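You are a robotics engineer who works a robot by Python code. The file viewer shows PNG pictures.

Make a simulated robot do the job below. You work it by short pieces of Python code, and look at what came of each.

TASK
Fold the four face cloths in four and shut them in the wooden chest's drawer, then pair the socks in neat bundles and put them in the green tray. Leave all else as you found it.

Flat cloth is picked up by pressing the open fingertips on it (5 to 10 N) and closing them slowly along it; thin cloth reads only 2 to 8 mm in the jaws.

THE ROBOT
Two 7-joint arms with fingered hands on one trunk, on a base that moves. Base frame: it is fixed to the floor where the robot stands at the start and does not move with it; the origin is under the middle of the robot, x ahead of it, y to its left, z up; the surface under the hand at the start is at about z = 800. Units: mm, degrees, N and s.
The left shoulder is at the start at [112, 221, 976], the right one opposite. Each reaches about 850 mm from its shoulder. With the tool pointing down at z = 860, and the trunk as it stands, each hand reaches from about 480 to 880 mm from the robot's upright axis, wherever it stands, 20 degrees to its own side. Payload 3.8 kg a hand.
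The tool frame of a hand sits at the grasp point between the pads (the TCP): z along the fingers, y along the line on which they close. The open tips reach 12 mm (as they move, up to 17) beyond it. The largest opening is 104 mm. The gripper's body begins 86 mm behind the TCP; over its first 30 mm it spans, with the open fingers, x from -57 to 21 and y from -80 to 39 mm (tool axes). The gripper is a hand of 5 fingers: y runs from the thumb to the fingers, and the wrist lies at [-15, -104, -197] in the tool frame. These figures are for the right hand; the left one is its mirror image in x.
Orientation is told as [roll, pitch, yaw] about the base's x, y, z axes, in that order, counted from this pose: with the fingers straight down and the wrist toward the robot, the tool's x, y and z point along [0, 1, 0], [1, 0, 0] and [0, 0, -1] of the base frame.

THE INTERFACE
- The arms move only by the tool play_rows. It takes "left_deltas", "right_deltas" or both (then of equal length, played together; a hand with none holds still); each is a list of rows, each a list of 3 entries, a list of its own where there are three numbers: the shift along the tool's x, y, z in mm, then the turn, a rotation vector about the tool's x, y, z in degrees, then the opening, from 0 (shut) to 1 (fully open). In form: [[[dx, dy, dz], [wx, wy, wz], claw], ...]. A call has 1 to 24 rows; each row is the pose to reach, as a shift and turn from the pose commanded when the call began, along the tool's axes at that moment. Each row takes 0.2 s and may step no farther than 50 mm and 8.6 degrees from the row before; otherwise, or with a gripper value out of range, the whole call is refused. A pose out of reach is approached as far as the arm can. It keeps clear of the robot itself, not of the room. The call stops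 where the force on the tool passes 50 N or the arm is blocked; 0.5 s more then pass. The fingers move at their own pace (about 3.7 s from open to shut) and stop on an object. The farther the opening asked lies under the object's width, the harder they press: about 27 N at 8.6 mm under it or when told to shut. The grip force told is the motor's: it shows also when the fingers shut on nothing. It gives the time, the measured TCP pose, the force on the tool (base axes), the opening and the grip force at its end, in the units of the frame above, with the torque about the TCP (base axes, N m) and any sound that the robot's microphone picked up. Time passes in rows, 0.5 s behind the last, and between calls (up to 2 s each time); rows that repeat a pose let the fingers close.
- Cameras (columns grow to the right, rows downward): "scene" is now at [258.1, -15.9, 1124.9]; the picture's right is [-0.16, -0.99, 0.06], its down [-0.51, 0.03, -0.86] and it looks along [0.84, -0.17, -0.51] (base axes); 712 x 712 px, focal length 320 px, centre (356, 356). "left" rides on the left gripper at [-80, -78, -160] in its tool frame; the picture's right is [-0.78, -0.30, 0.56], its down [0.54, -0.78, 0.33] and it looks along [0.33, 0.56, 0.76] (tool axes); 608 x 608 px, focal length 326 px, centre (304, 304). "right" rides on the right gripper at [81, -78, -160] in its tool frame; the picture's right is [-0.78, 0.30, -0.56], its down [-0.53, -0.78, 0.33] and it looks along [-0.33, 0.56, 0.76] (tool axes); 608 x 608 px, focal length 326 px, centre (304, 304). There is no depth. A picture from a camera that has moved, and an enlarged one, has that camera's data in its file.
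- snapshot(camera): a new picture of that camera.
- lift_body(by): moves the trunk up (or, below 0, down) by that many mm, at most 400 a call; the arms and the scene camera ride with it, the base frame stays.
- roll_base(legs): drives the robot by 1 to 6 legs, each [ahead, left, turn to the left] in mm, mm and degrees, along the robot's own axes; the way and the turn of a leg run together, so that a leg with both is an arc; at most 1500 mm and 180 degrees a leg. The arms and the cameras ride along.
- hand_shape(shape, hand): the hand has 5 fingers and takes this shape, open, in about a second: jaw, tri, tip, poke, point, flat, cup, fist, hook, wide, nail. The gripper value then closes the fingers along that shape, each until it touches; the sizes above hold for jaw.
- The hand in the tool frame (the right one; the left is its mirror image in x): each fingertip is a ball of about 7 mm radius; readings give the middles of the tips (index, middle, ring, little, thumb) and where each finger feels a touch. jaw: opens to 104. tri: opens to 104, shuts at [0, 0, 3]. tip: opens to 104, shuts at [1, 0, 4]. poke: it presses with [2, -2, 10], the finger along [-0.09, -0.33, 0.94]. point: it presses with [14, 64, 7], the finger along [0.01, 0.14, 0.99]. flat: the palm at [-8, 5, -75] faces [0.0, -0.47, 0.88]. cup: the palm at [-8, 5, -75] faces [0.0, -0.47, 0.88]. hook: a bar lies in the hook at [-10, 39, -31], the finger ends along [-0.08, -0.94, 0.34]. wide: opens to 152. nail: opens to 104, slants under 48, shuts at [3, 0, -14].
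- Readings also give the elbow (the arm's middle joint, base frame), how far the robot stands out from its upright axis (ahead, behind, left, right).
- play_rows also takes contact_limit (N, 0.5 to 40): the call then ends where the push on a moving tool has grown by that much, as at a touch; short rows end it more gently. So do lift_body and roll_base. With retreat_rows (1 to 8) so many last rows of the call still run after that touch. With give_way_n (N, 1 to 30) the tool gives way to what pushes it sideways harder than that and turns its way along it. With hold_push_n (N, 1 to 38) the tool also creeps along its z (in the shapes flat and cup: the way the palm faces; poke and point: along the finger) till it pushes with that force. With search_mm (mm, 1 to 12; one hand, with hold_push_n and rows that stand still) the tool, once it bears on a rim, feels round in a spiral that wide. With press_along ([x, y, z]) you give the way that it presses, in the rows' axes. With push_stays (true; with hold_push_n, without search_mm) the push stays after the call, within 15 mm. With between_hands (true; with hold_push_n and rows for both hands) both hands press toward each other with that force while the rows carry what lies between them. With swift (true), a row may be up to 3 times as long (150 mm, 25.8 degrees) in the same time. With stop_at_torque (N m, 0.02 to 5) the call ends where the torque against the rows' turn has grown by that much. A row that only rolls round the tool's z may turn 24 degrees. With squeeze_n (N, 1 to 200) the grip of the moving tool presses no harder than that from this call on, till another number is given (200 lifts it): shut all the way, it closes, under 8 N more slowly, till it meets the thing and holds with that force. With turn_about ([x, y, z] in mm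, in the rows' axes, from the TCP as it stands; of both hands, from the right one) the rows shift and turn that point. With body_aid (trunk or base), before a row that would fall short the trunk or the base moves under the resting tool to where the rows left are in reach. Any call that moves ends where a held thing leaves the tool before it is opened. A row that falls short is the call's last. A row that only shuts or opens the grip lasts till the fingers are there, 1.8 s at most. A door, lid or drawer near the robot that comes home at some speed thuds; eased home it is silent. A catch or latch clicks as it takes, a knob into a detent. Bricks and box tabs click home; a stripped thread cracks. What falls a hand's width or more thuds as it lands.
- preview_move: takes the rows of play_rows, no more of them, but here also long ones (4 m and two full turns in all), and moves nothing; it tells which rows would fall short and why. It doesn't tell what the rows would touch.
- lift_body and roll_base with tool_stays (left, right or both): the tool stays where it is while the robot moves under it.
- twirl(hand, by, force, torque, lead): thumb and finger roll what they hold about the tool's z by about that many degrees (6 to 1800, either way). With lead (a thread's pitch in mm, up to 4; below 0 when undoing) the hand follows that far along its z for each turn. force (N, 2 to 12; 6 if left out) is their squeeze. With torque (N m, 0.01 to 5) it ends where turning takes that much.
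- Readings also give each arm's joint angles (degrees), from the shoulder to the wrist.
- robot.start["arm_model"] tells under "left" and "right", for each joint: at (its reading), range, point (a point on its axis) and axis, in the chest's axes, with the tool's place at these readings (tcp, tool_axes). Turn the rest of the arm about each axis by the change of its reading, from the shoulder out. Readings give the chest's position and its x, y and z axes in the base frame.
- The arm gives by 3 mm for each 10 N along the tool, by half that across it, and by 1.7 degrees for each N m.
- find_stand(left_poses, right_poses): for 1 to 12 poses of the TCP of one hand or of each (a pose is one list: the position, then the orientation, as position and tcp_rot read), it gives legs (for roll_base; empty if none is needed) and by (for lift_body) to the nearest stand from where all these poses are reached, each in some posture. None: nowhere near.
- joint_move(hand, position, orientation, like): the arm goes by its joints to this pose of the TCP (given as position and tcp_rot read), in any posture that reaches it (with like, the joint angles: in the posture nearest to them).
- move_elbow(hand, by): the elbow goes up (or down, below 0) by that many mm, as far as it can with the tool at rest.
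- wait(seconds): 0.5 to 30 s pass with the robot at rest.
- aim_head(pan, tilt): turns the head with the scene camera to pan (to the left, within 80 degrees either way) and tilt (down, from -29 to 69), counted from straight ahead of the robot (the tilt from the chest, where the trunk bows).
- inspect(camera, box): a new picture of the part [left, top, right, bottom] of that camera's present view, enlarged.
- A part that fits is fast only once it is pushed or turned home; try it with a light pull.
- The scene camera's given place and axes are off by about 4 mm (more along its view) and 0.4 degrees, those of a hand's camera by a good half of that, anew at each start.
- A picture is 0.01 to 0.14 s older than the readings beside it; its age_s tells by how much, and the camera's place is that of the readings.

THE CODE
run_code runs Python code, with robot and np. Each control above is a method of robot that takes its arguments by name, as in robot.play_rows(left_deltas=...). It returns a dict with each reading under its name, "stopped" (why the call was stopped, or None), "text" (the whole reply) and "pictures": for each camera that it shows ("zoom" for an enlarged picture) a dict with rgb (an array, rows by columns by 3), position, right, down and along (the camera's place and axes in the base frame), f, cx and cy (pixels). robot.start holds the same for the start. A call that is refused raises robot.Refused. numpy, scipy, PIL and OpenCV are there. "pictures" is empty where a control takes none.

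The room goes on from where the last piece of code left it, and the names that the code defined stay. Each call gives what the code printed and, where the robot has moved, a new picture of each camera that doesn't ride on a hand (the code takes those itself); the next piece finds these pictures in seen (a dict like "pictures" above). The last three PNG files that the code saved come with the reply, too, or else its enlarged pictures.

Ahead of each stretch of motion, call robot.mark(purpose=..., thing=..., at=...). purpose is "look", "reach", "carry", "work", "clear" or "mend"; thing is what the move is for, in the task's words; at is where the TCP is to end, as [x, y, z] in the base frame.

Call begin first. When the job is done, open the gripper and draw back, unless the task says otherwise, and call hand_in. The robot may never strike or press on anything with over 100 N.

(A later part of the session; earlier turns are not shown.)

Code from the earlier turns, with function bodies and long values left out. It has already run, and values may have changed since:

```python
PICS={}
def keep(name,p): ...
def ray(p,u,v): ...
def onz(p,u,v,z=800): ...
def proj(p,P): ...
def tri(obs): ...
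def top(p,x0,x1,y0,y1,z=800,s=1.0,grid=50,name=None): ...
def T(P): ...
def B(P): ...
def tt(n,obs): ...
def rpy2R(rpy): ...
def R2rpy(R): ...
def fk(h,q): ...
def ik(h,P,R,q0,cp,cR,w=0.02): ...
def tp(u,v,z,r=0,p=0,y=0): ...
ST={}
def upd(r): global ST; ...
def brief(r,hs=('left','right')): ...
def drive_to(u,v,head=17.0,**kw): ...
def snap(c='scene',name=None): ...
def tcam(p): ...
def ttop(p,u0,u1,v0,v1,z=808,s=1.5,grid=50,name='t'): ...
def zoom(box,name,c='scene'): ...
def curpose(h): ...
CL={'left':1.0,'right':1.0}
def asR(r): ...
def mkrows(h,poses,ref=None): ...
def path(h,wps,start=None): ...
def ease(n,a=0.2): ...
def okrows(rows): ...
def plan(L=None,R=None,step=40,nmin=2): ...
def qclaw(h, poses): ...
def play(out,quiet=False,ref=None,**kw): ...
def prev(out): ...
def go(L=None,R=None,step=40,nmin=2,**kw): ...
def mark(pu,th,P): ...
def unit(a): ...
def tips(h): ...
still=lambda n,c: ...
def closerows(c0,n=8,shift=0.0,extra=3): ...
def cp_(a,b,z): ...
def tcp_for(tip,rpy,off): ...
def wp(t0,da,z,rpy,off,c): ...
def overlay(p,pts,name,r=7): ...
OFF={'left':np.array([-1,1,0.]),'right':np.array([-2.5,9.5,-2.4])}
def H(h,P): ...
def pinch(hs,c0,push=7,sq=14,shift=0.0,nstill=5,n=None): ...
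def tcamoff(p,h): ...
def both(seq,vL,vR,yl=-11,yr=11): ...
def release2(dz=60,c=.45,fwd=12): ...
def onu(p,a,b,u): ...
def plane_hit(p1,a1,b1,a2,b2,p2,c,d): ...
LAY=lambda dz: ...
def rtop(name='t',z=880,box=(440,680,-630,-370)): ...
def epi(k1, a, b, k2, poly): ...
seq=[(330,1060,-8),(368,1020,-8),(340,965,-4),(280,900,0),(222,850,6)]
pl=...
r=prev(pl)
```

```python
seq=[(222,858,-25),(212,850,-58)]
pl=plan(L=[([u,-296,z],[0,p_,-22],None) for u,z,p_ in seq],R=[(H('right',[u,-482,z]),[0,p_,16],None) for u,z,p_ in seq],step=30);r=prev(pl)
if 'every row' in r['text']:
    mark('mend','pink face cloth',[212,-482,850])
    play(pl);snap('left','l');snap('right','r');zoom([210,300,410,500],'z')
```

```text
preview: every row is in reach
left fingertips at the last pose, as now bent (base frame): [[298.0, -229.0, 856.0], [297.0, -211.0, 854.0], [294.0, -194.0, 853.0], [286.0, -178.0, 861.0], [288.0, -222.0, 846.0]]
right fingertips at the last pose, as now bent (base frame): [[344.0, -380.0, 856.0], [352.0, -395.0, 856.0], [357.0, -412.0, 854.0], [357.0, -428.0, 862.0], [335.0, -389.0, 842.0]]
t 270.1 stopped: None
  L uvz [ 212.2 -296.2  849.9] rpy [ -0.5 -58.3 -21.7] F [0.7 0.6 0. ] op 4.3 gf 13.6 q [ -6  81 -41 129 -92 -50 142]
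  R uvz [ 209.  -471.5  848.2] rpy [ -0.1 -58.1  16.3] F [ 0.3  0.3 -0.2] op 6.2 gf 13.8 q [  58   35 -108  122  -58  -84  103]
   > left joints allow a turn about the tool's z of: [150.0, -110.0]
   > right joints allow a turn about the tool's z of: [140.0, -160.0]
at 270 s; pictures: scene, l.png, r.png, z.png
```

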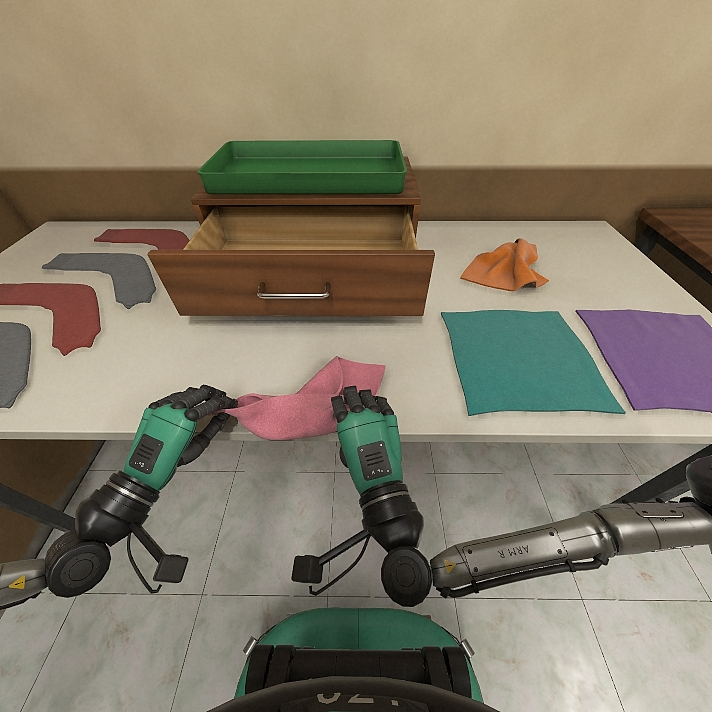

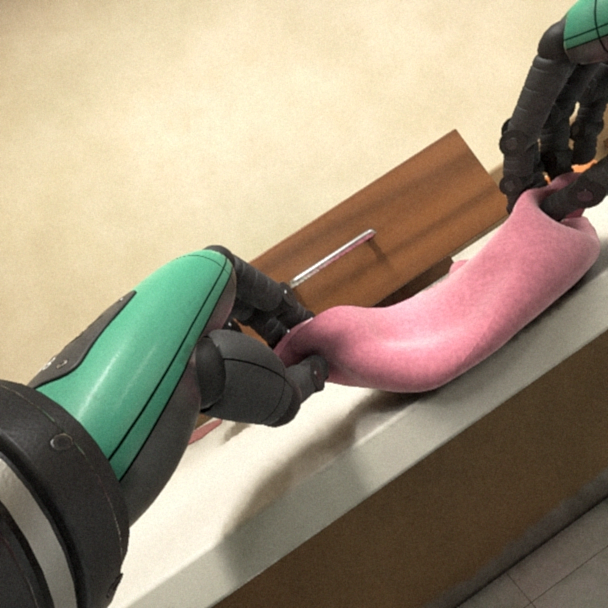

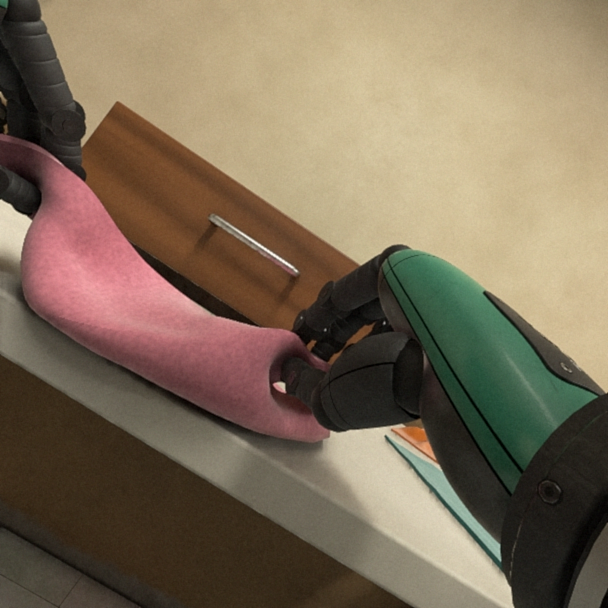

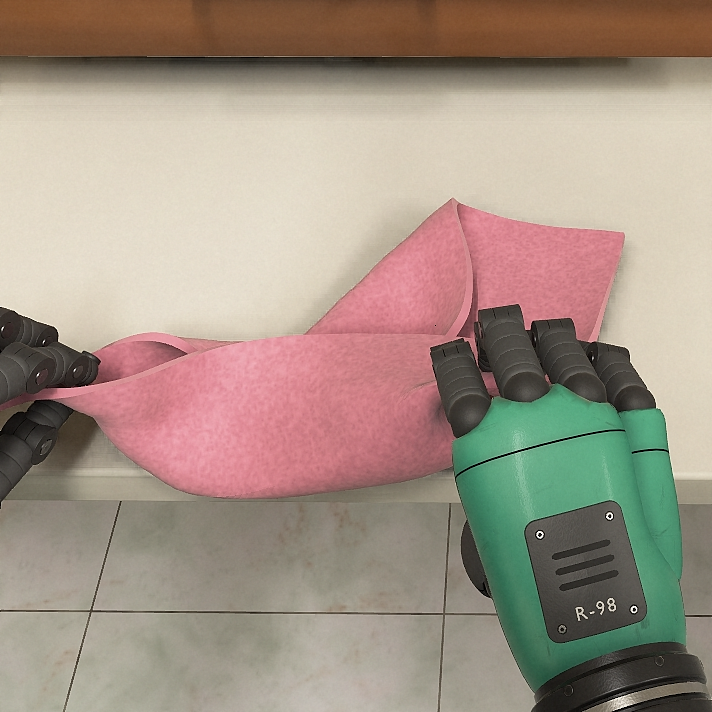

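```python
mark('mend','pink face cloth',[250,-482,848])
go(L=[([250,-292,850],[0,-25,-30],None)],R=[(H('right',[245,-478,845]),[0,-25,16],None)],step=30)
PR,Ra=curpose('right')
play({'right':[(PR+d,Ra,c) for d,c in [([0,0,0],.14),([0,0,0],.2),([0,-2,2],.26),([0,-6,8],.32),([0,-14,22],.36),([0,-22,38],.36)]]},quiet=True)
go(R=[(H('right',[290,-560,905]),[0,-35,70],.36)],step=36)
print(T(ST['left_elbow']),T(ST['right_elbow']))
snap('left','l');snap('right','r');zoom([220,290,420,490],'z')
```

```text
t 272.3 stopped: None
  L uvz [ 250.2 -291.1  849.5] rpy [  0.1 -25.  -29.8] F [0.2 0.3 0.1] op 4.3 gf 14.1 q [ 12  86 -31 132  13 -18  61]
  R uvz [ 242.3 -469.1  842.2] rpy [  0.2 -25.   15.7] F [ 0.2 -0.1  0. ] op 5.9 gf 13.8 q [ 68  35 -92 126  -4 -78  84]
   > left joints allow a turn about the tool's z of: [0.0, -140.0]
   > right joints allow a turn about the tool's z of: [80.0, -90.0]
t 277.2 stopped: None
  R uvz [ 288.7 -550.1  902.4] rpy [ -0.1 -34.9  70.1] F [ 0.2  0.  -0.3] op 34.4 gf 0.0 q [ 114   55 -130  108   26   21   56]
   > right joints allow a turn about the tool's z of: [180.0, -280.0]
[-129.6   13.4 1095.9] [  28.4 -943.4 1163. ]
at 277 s; pictures: scene, l.png, r.png, z.png
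```

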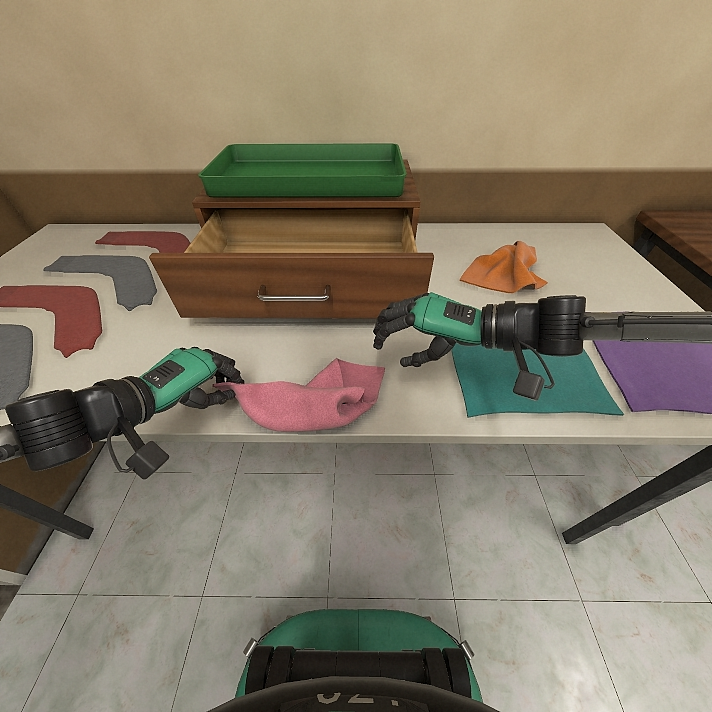

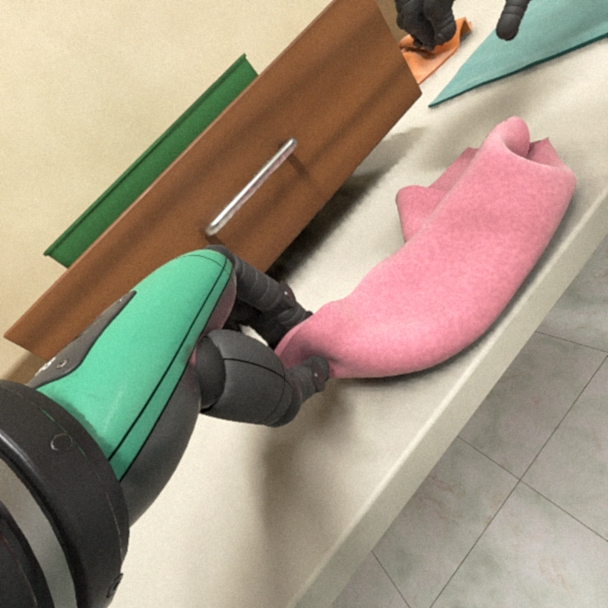

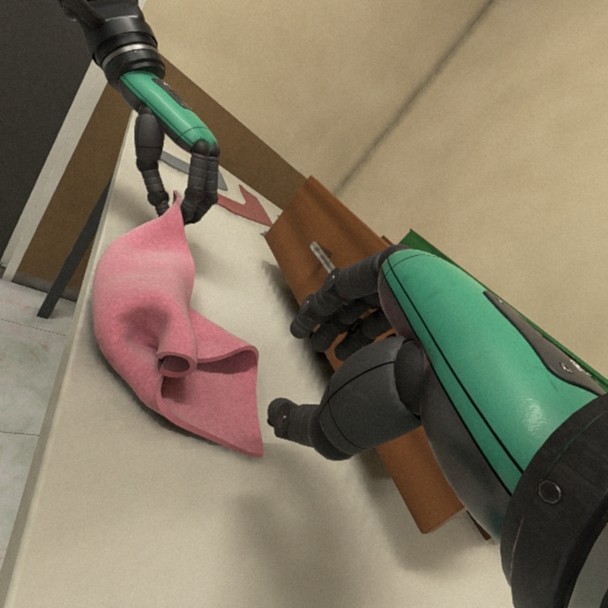

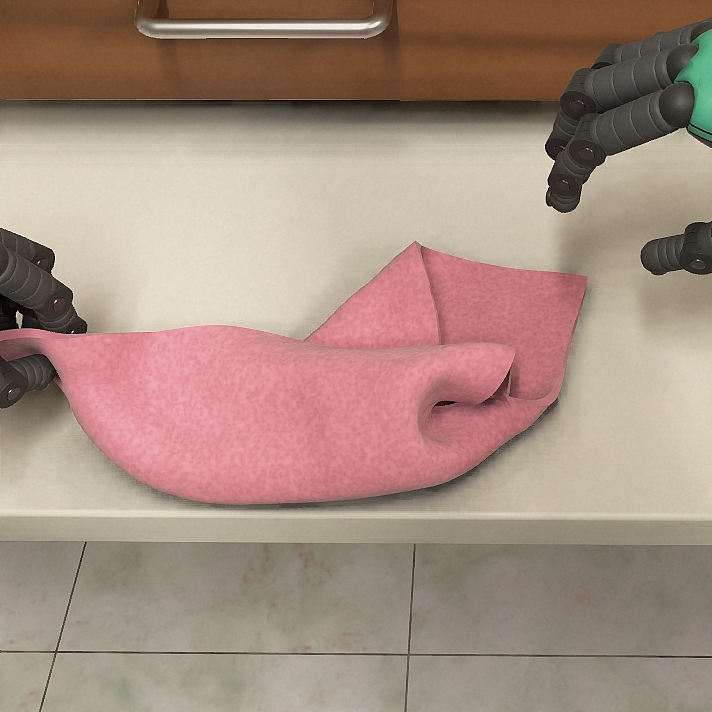

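```python
zoom([130,300,290,460],'r2','right');zoom([320,355,395,430],'z2');zoom([460,100,600,240],'l2','left')
```

```text
at 277 s; pictures: r2.png, z2.png, l2.png
```

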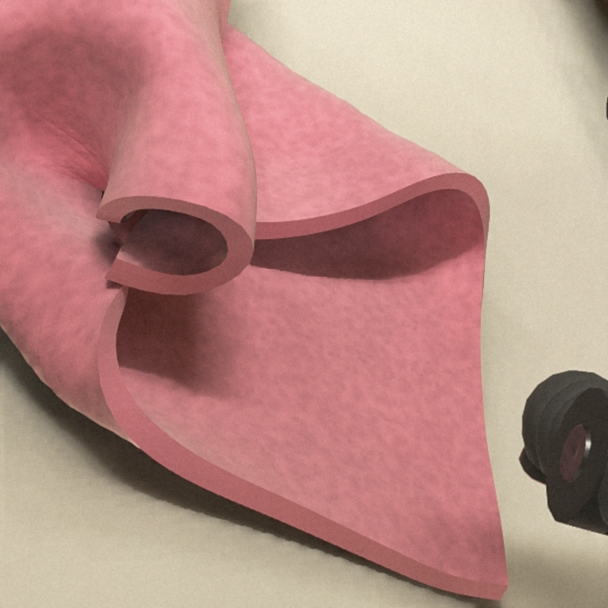

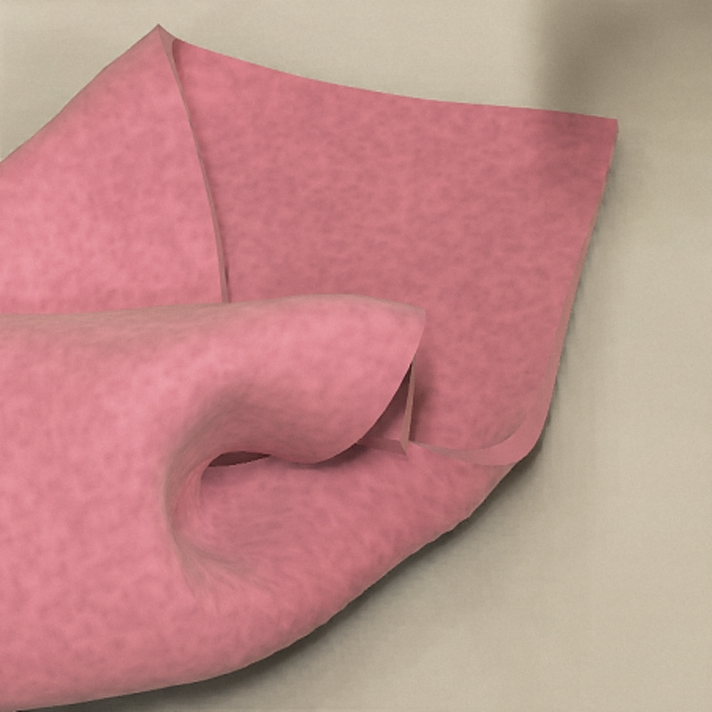

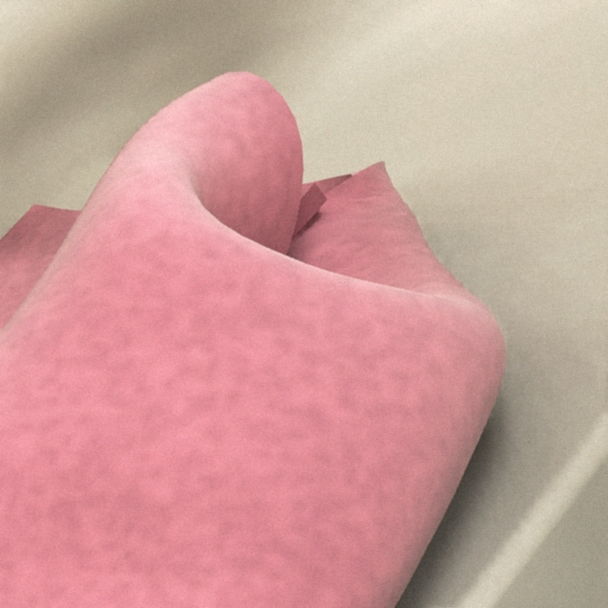

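```python
PICS['r2o']=tcamoff(PICS['r2'],'right')
tt('D',[('z2',617,120),('r2o',506,592)])
tt('fold top',[('z2',160,26),('r2o',480,185)])
poly=[(480,185),(440,181),(380,203),(320,222),(256,231)]
for a,b in[(175,70),(192,140),(212,215),(224,295)]: print(epi('z2',a,b,'r2o',poly))
tt('A tip',[('z2',404,449),('r2o',108,277)])
tt('loop far',[('z2',425,313),('r2o',250,235)])
```

```text
D [ 342.7 -552.   804.2] [0.8 0.8]
fold top [ 339.4 -461.7  835.4] [0.6 0.6]
(0.015103427887296229, array([ 327. , -465. ,  835.5]))
(0.02787566918637754, array([ 316. , -468.3,  828. ]))
(0.05999551047401863, array([ 303.7, -472.2,  820.8]))
(0.026772693392700733, array([ 289.6, -474.7,  814.4]))
A tip [ 249.4 -507.6  822.8] [0.2 0.2]
loop far [ 264.7 -511.2  843.6] [1.1 1.1]
at 277 s; pictures: none, as the robot has not moved
```

```python
oP=[0,-45,85]
pl=plan(R=[(H('right',[312,-520,862]),oP,.28),(H('right',[311,-492,834]),None,None),(H('right',[310,-448,832]),None,None)],step=18);r=prev(pl)
if 'every row' in r['text']:
    mark('mend','pink face cloth',[310,-448,832])
    play(pl);snap('right','r0_');zoom([290,330,410,430],'z0')
```

```text
preview: every row is in reach
right fingertips at the last pose, as now bent (base frame): [[412.0, -310.0, 845.0], [428.0, -307.0, 845.0], [445.0, -306.0, 848.0], [461.0, -309.0, 858.0], [425.0, -346.0, 808.0]]
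t 280.0 stopped: None
  R uvz [ 305.8 -438.4  829.7] rpy [  0.5 -44.7  84.5] F [ 0.3 -1.2  3.7] op 27.3 gf 0.0 q [  92   29 -120   78   31   41   46]
   > right joints allow a turn about the tool's z of: [40.0, -210.0]
at 280 s; pictures: scene, r0_.png, z0.png
```

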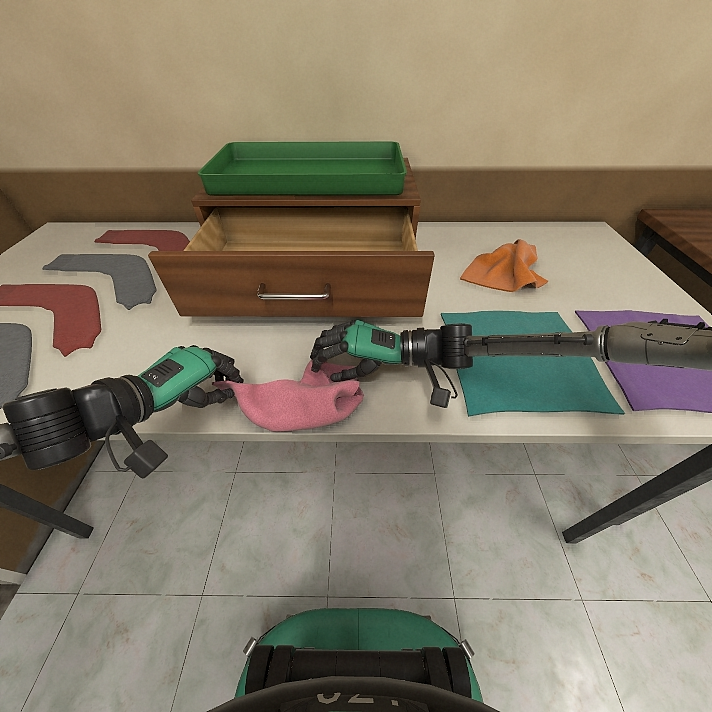

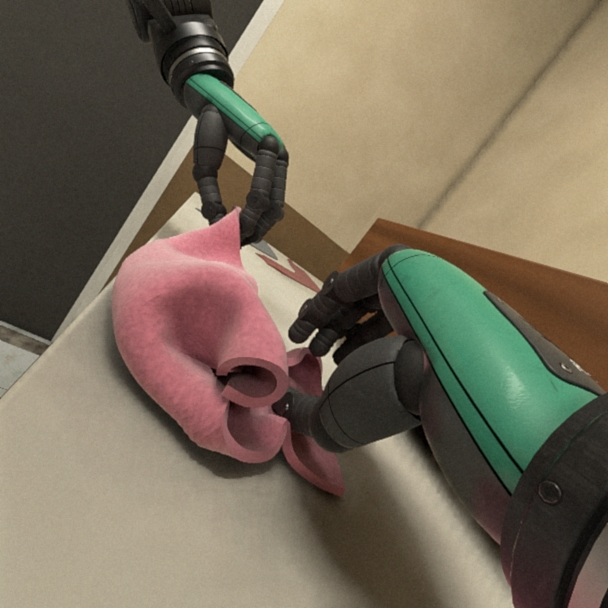

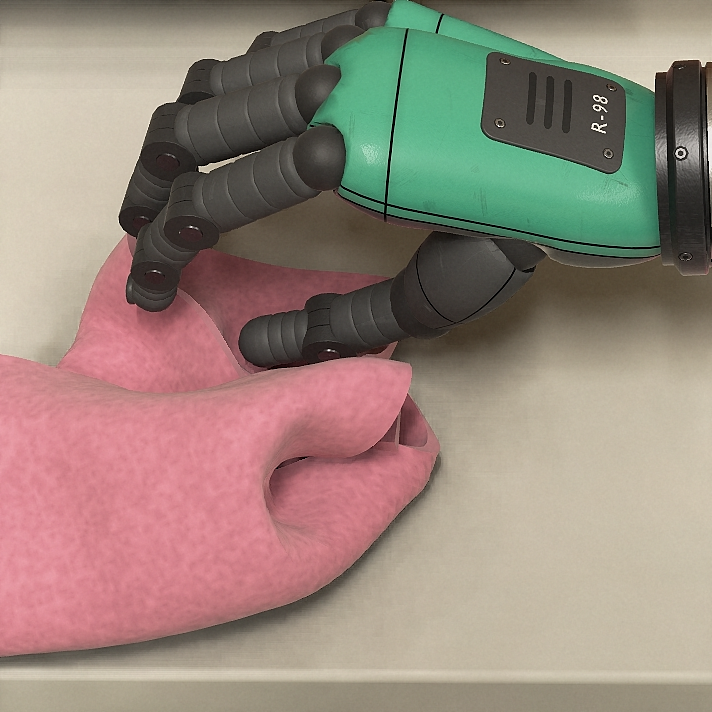

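```python
PR,Ra=curpose('right')
go(R=[(PR+[1,0,5],oP,None),(PR+[5,24,6],None,None)],step=8)
snap('right','r0_');zoom([280,330,400,430],'z0')
```

```text
t 281.5 stopped: None
  R uvz [ 311.  -414.5  835.5] rpy [  0.  -45.1  85.4] F [ 0.2 -0.1 -0.2] op 28.5 gf 0.1 q [  91   26 -119   75   31   41   47]
   > right joints allow a turn about the tool's z of: [40.0, -210.0]
at 282 s; pictures: scene, r0_.png, z0.png
```

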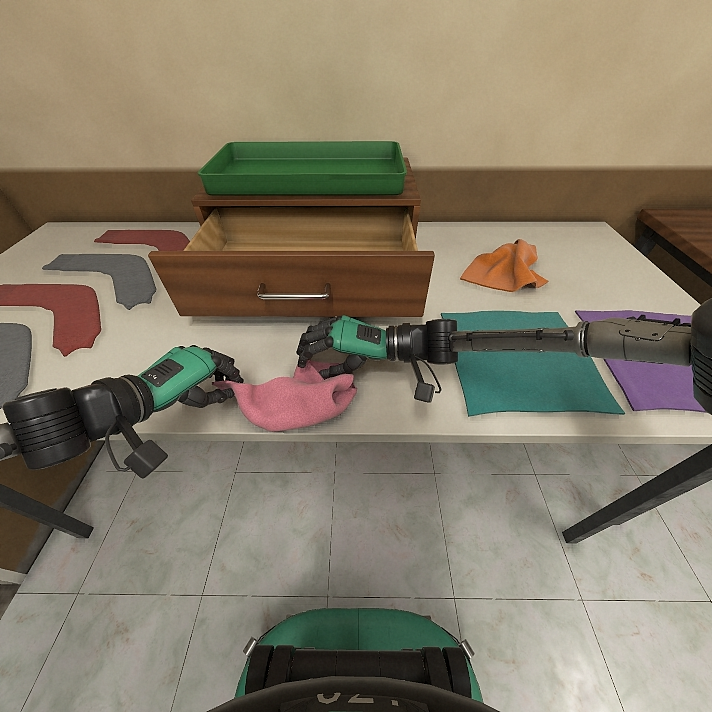

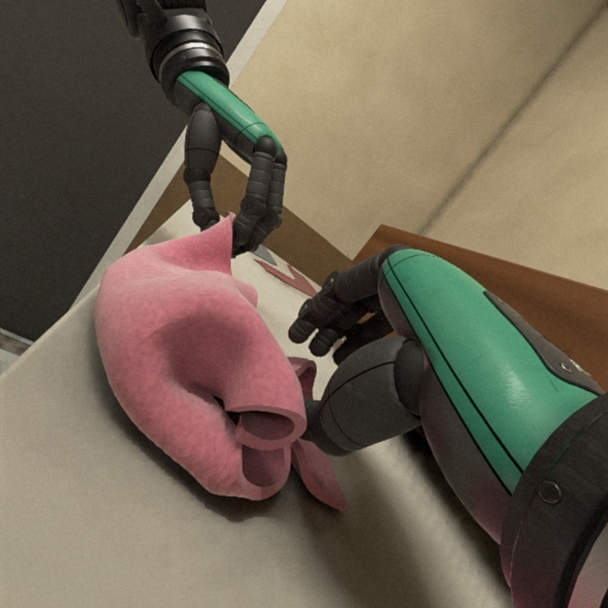

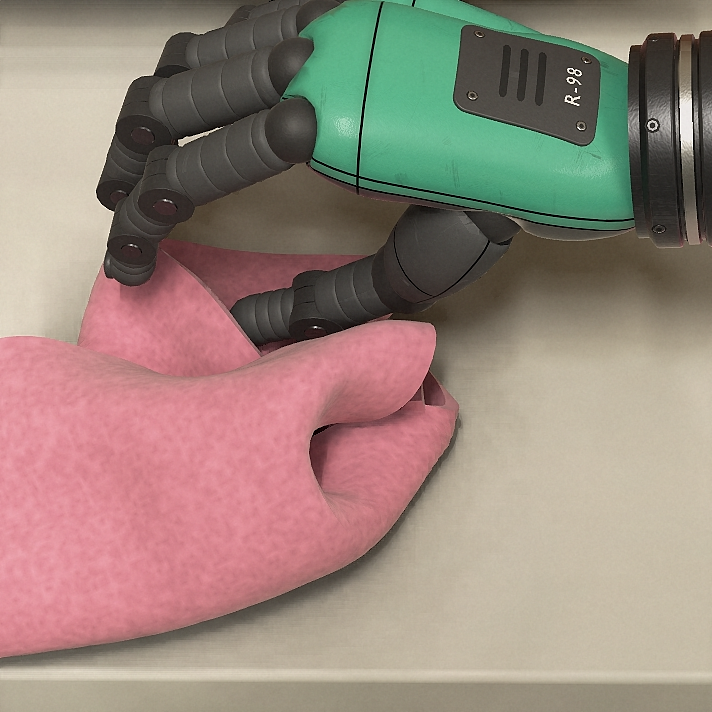

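```python
r=robot.play_rows(right_deltas=closerows(.28,6,3,2),squeeze_n=8);brief(r,('right',));CL['right']=0;print(r['right_fingertips'])
snap('right','r0_');zoom([280,330,400,430],'z0')
```

```text
t 283.8 stopped: None
  R uvz [ 311.8 -412.3  837.2] rpy [ -0.1 -45.2  85.4] F [ 0.2  0.1 -0.4] op 13.3 gf 8.4 q [  91   26 -118   75   31   40   47]
   > left_mean force: [-0.05, 0.42, 0.05]
   > right_mean force: [0.19, 0.15, -0.25]
   > right joints allow a turn about the tool's z of: [40.0, -210.0]
[[6.5, 11.3, 2.6], [-11.5, 12.6, 3.2], [-27.4, 10.2, 0.1], [-43.6, 11.2, -12.1], [1.5, -4.6, 0.1]]
at 284 s; pictures: scene, r0_.png, z0.png
```

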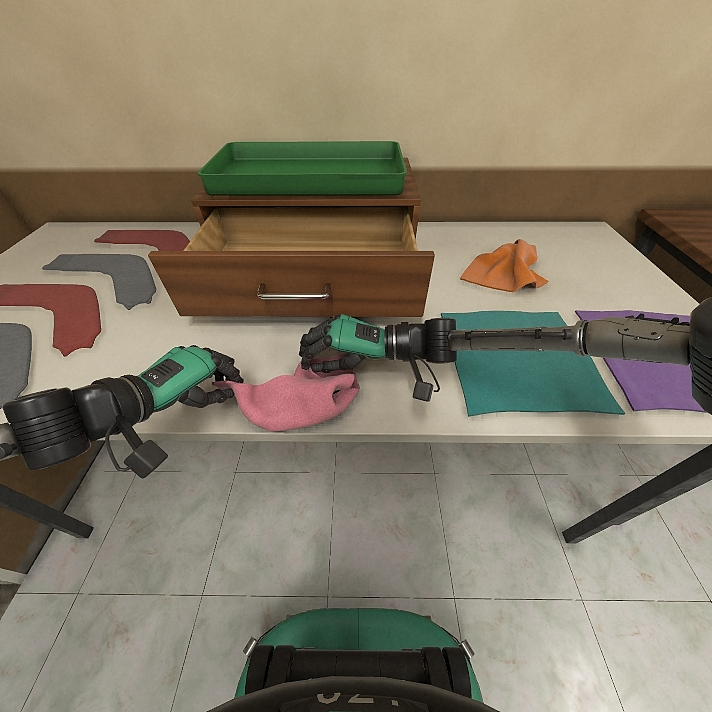

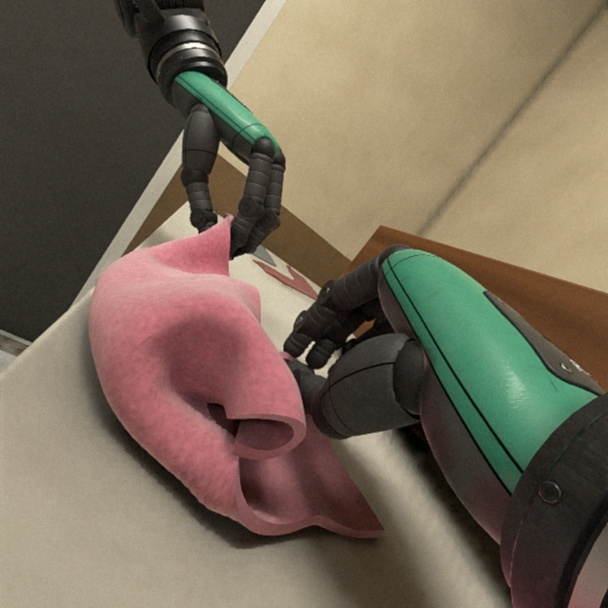

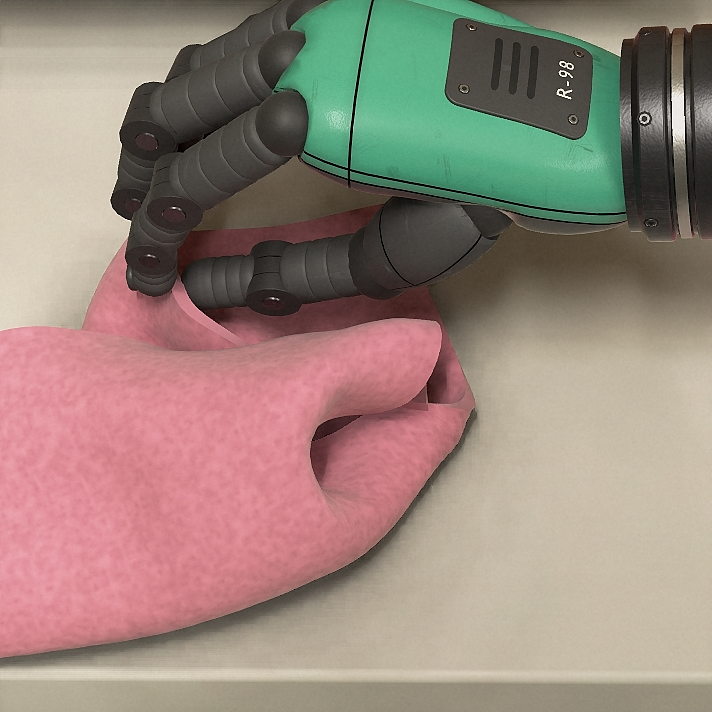

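```python
mark('mend','pink face cloth',[330,-470,950])
pl=plan(R=[([322,-425,880],None,None),([330,-465,950],[0,-35,70],None)],L=[([240,-294,855],None,None),([228,-298,870],[0,-35,-30],None)],step=14)
play(pl,squeeze_n=10)
snap('right','r');snap('left','l');zoom([220,270,420,470],'z')
```

```text
t 286.9 stopped: None
  L uvz [ 227.8 -297.5  870.1] rpy [  0.  -34.7 -30. ] F [0.2 0.6 0. ] op 1.6 gf 10.3 q [ 18  95 -45 137 -48 -21 121]
  R uvz [ 329.6 -465.   949.8] rpy [ -0.3 -35.   69.8] F [ 0.2  0.1 -0.3] op 4.3 gf 9.7 q [ 116   39 -124  100   34   15   60]
   > left joints allow a turn about the tool's z of: [10.0, -30.0]
   > right joints allow a turn about the tool's z of: [180.0, -290.0]
at 289 s; pictures: scene, r.png, l.png, z.png
```

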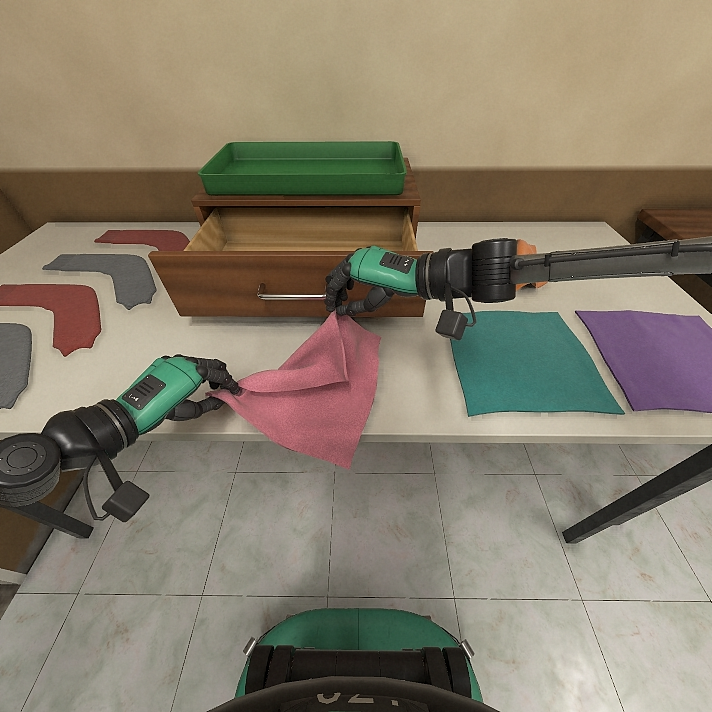

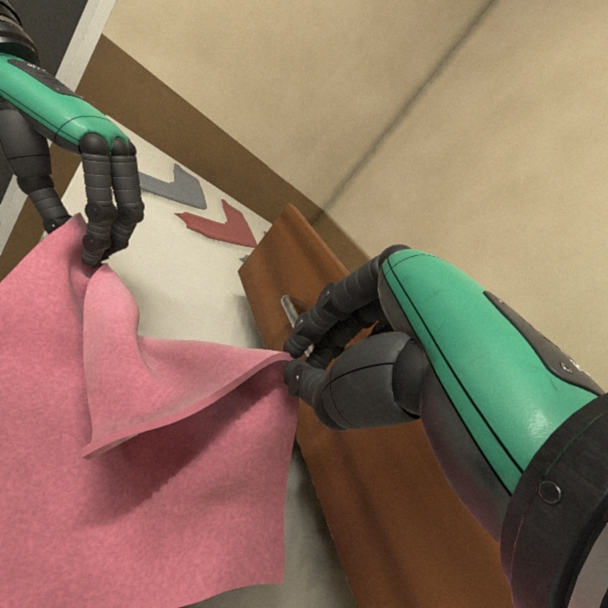

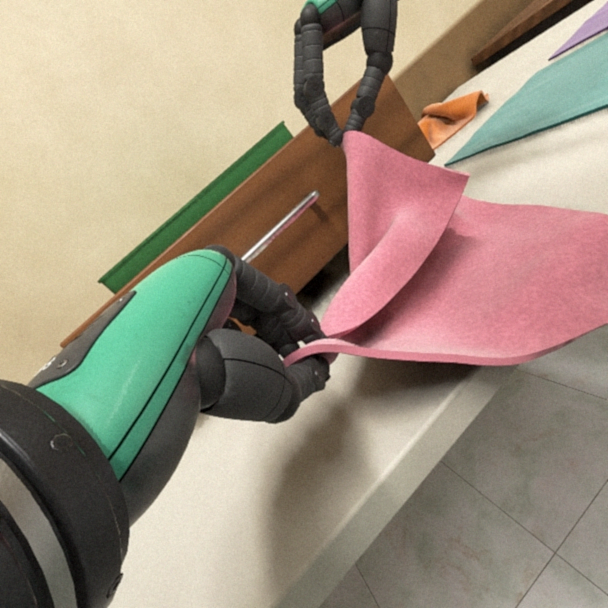

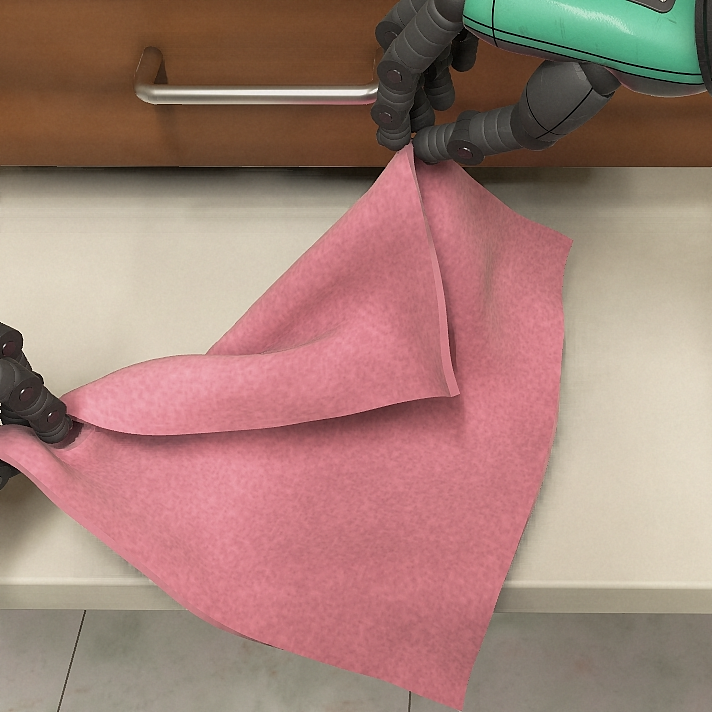

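```python
print(ST['left_fingertips'],ST['right_fingertips'])
PR,Ra=curpose('right')
mark('mend','pink face cloth',[150,-570,870])
play({'right':[(PR+d,Ra,c) for d,c in [([0,-3,-14],0),([0,-6,-30],0),([0,-8,-36],.14),([0,-8,-36],.2),([0,-10,-36],.26),([0,-22,-30],.3),([0,-45,-22],.3)]]},quiet=True)
pl=plan(R=[([250,-575,930],[0,-40,55],.3),([140,-560,870],[0,-48,35],.3)],step=34);r=prev(pl)
if 'every row' in r['text']:
    play(pl);print(T(ST['right_elbow']))
snap('right','r');snap('left','l');zoom([220,300,420,500],'z')
```

```text
[[-6.7, 11.0, 5.0], [10.8, 8.0, 4.1], [27.0, 2.5, 0.3], [43.0, 5.4, -12.2], [-1.3, -3.3, 3.0]] [[5.8, 11.6, 4.2], [-10.4, 7.8, 3.5], [-28.1, 4.6, -0.1], [-43.0, 7.4, -11.9], [0.5, -3.2, 1.1]]
preview: right hand would fall short: row 7, 8 (row 7: joint 4 at its end (1 is at the shoulder); short by 25.0 mm and 4.0 degrees; the last pose is in reach with the trunk moved by 50.0 mm; with body_aid the robot looks for a place from which the rows are in reach)
right fingertips at the last pose, as now bent (base frame): [[306.0, -477.0, 885.0], [319.0, -487.0, 885.0], [330.0, -499.0, 887.0], [337.0, -515.0, 897.0], [291.0, -505.0, 851.0]]
at 291 s; pictures: scene, r.png, l.png, z.png
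```

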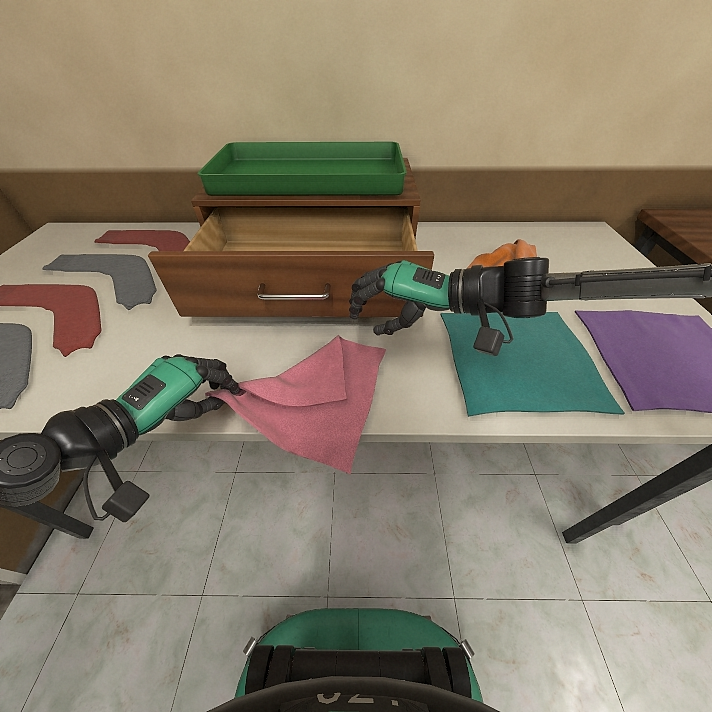

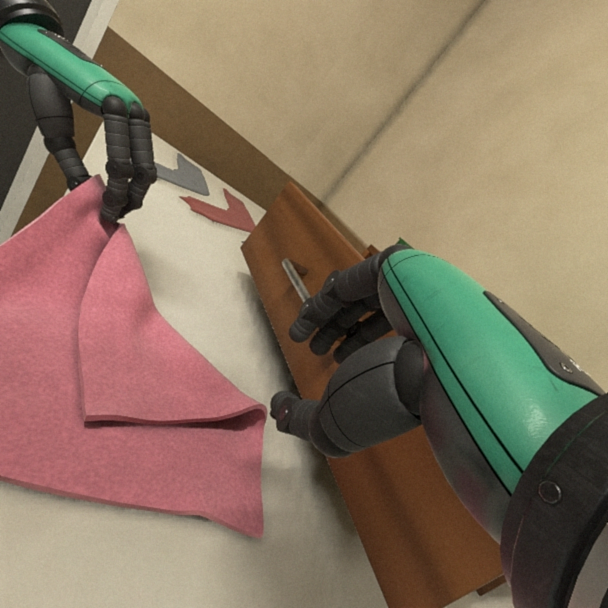

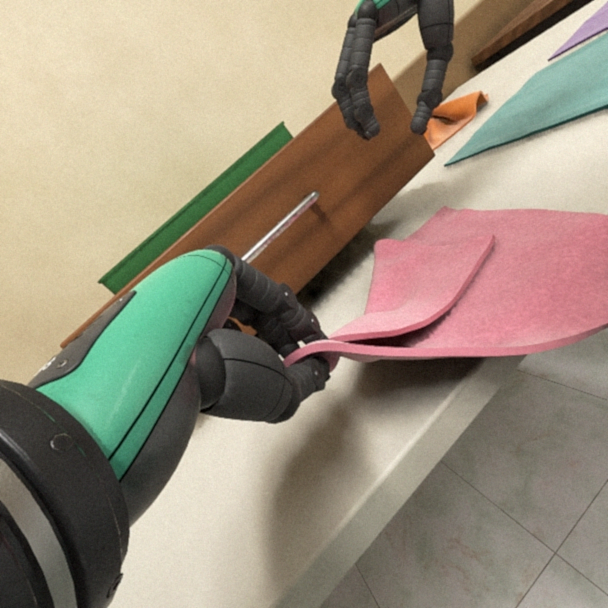

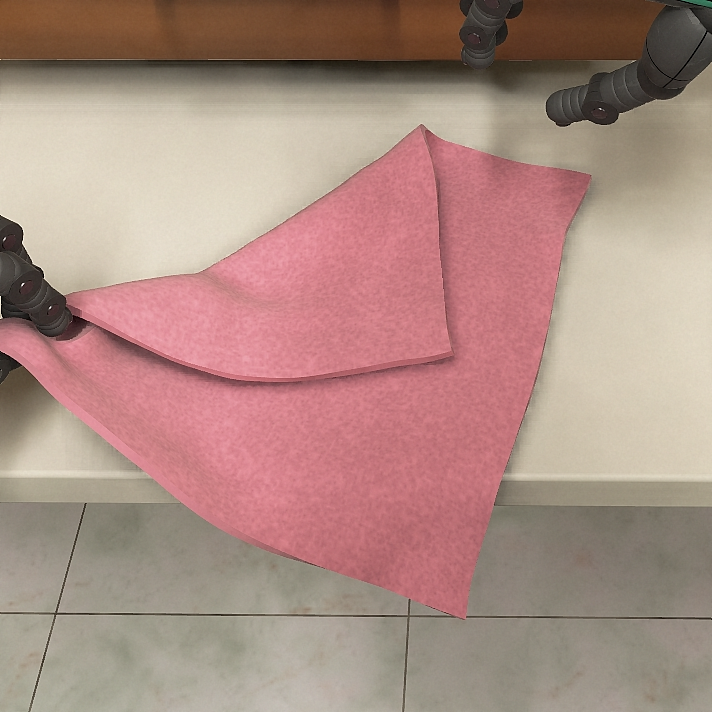

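```python
for z in(770,785,800): 
    A=T(onz(PICS['z'],466,617,z));print(A,np.linalg.norm(A-T(onz(PICS['z'],592,176,807))))
mark('mend','pink face cloth',[120,-560,860])
r=drive_to(-283,-498.2,16.9,tool_stays='left');brief(r)
pl=plan(R=[([200,-575,915],[0,-40,55],.3),([115,-555,850],[0,-48,35],.3)],step=34);r=prev(pl)
if 'every row' in r['text']:
    play(pl);print(T(ST['right_elbow']))
snap('right','r');snap('left','l');zoom([230,290,430,490],'z')
```

```text
[ 149.6 -488.9  770. ] 247.13464917086498
[ 143.3 -489.1  785. ] 251.2982752021095
[ 137.  -489.4  800. ] 256.42840010016266
base uv [-285.2 -502.3] 17.1
t 292.8 stopped: None
  L uvz [ 226.5 -298.2  870.2] rpy [  0.  -34.7 -30.2] F [0.2 0.3 0. ] op 1.6 gf 9.9 q [ 30  81 -48 124 -10 -13  81]
  R uvz [ 258.2 -510.7  928.6] rpy [ -0.4 -35.1  69.8] F [ 0.1 -0.  -0.1] op 30.4 gf 0.1 q [ 115   45 -127  100   30   20   59]
preview: every row is in reach
right fingertips at the last pose, as now bent (base frame): [[280.0, -479.0, 864.0], [293.0, -489.0, 864.0], [304.0, -502.0, 867.0], [311.0, -517.0, 876.0], [265.0, -507.0, 831.0]]
t 295.4 stopped: None
  R uvz [ 116.5 -556.2  849.9] rpy [  0.  -48.   34.9] F [ 0.4 -0.   0.1] op 30.4 gf 0.1 q [-19  38 -20 136  -4 -10  24]
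   > right joints allow a turn about the tool's z of: [40.0, -40.0]
[-315.3 -890.8  910. ]
at 295 s; pictures: scene, r.png, l.png, z.png
```

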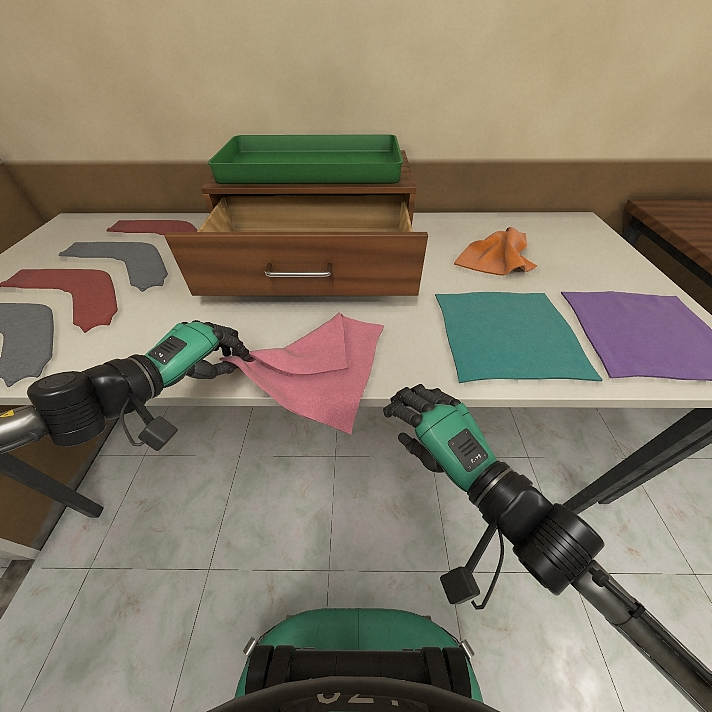

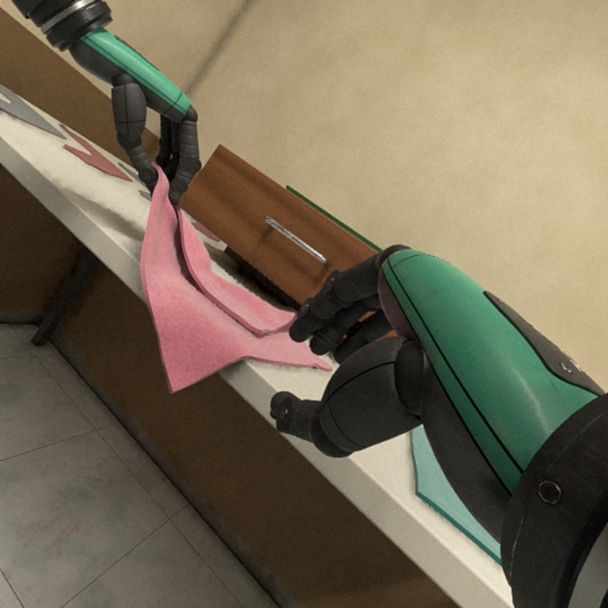

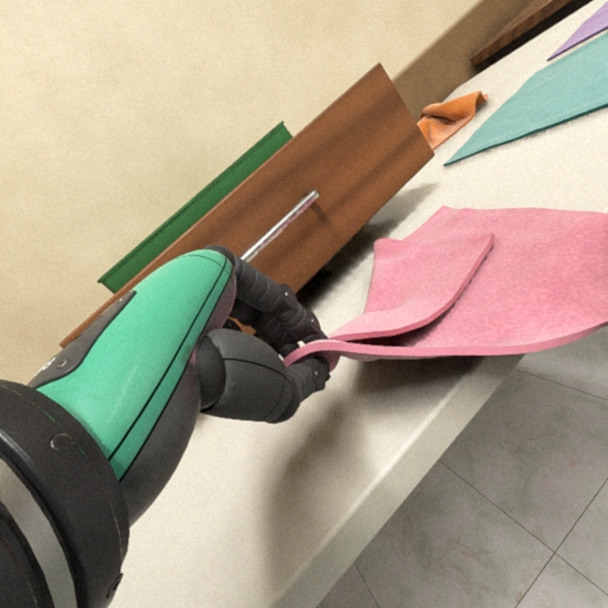

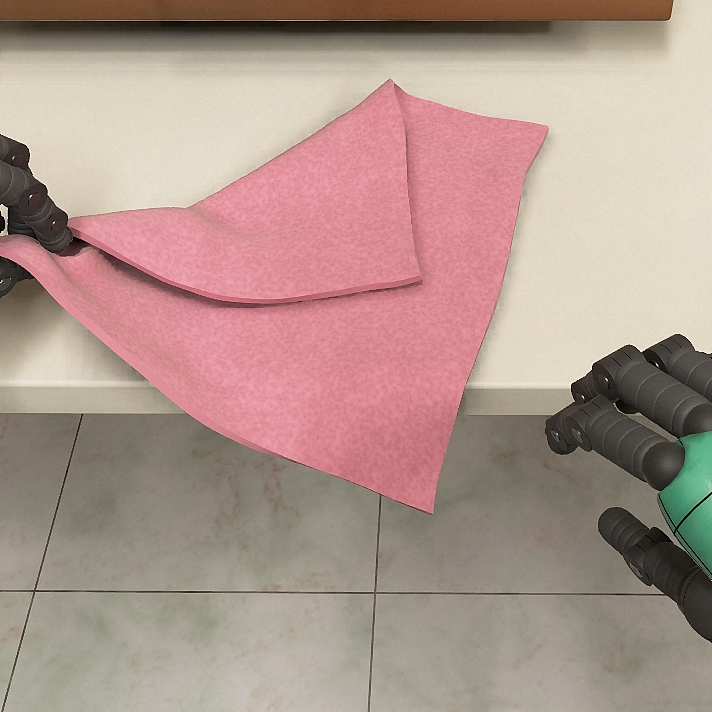

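```python
PICS['ro']=tcamoff(PICS['r'],'right')
A=tt('A',[('z',433,513),('ro',170,392)])
print(epi('z',448,445,'ro',[(170,392),(210,375),(245,358)]),epi('z',462,395,'ro',[(170,392),(210,375),(245,358)]))
print(epi('z',350,480,'ro',[(170,392),(158,340),(142,290)]),epi('z',280,453,'ro',[(170,392),(158,340),(142,290),(140,250)]))
```

```text
A [ 154.8 -490.6  759.7] [1.4 1.4]
(0.05284968633972267, array([ 183.2, -497. ,  774.9])) (0.10296561181985601, array([ 200.8, -504. ,  792.9]))
(0.03628042613947064, array([ 155.9, -450.3,  787.2])) (0.09280923963393123, array([ 164.1, -417.5,  798. ]))
at 295 s; pictures: none, as the robot has not moved
```

```python
oA=[0,-75,18]
gA=np.array([172,-458,787.])
pl=plan(R=[(H('right',gA+[-62,-40,16]),oA,.42),(H('right',gA+[-35,-11,2]),None,None),(H('right',gA),None,None)],step=20);r=prev(pl)
if 'every row' in r['text']:
    mark('mend','pink face cloth',gA)
    play(pl);snap('right','r0_');zoom([280,350,420,490],'z0');print(tips('right')-OFF['right'])
```

```text
preview: right hand would fall short: row 10, 11, 12, 13, 14, 15 (row 10: the arm would meet the robot's body; short by 9.0 mm and 3.0 degrees; another posture of the arm reaches the last pose; with body_aid the robot looks for a place from which the rows are in reach)
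right fingertips at the last pose, as now bent (base frame): [[297.0, -368.0, 806.0], [307.0, -382.0, 806.0], [313.0, -397.0, 807.0], [312.0, -416.0, 812.0], [290.0, -380.0, 761.0]]
at 295 s; pictures: scene
```

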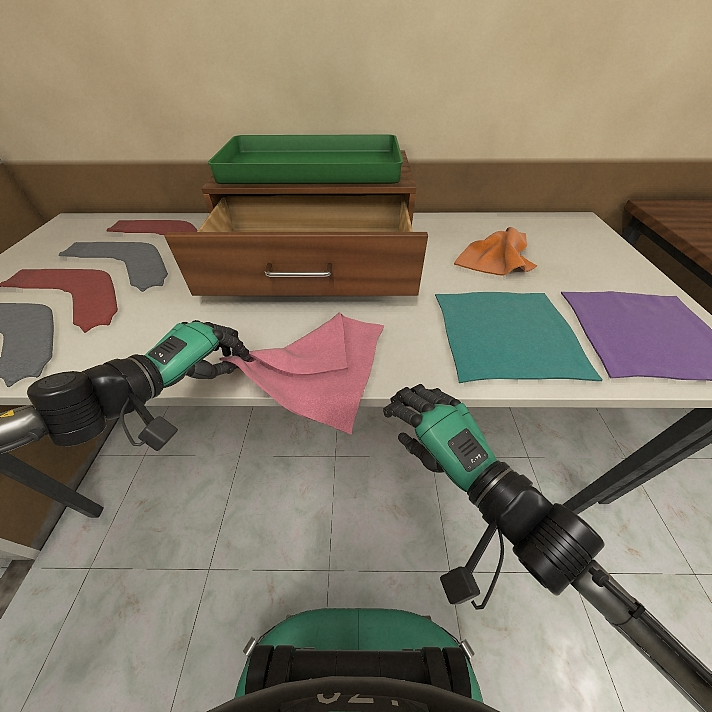

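```python
ok=False
for oA in([0,-75,32],[0,-68,35],[0,-70,45],[0,-60,40]):
    pl=plan(R=[(H('right',gA+[-58,-40,12]),oA,.44),(H('right',gA+[-34,-10,-3]),None,None),(H('right',gA),None,None)],step=20);print(oA);r=prev(pl)
    if 'every row' in r['text']: ok=True;break
if ok:
    mark('mend','pink face cloth',gA)
    play(pl);snap('right','r0_');zoom([280,350,420,490],'z0');print(tips('right')-OFF['right'])
```

```text
[0, -75, 32]
preview: every row is in reach
right fingertips at the last pose, as now bent (base frame): [[294.0, -367.0, 806.0], [307.0, -378.0, 806.0], [317.0, -392.0, 807.0], [321.0, -410.0, 812.0], [290.0, -381.0, 761.0]]
t 299.1 stopped: None
  R uvz [ 168.9 -446.9  783.7] rpy [  0.5 -75.   31.9] F [ 0.2  0.1 -0.3] op 45.0 gf 0.0 q [ -1  12 -37  91  12  36  -8]
   > right joints allow a turn about the tool's z of: [10.0, -310.0]
[[ 177.6 -445.5  814.4]
 [ 187.1 -459.4  814. ]
 [ 192.8 -475.7  815.3]
 [ 191.4 -494.   819.8]
 [ 168.2 -460.3  755.5]]
at 299 s; pictures: scene, r0_.png, z0.png
```

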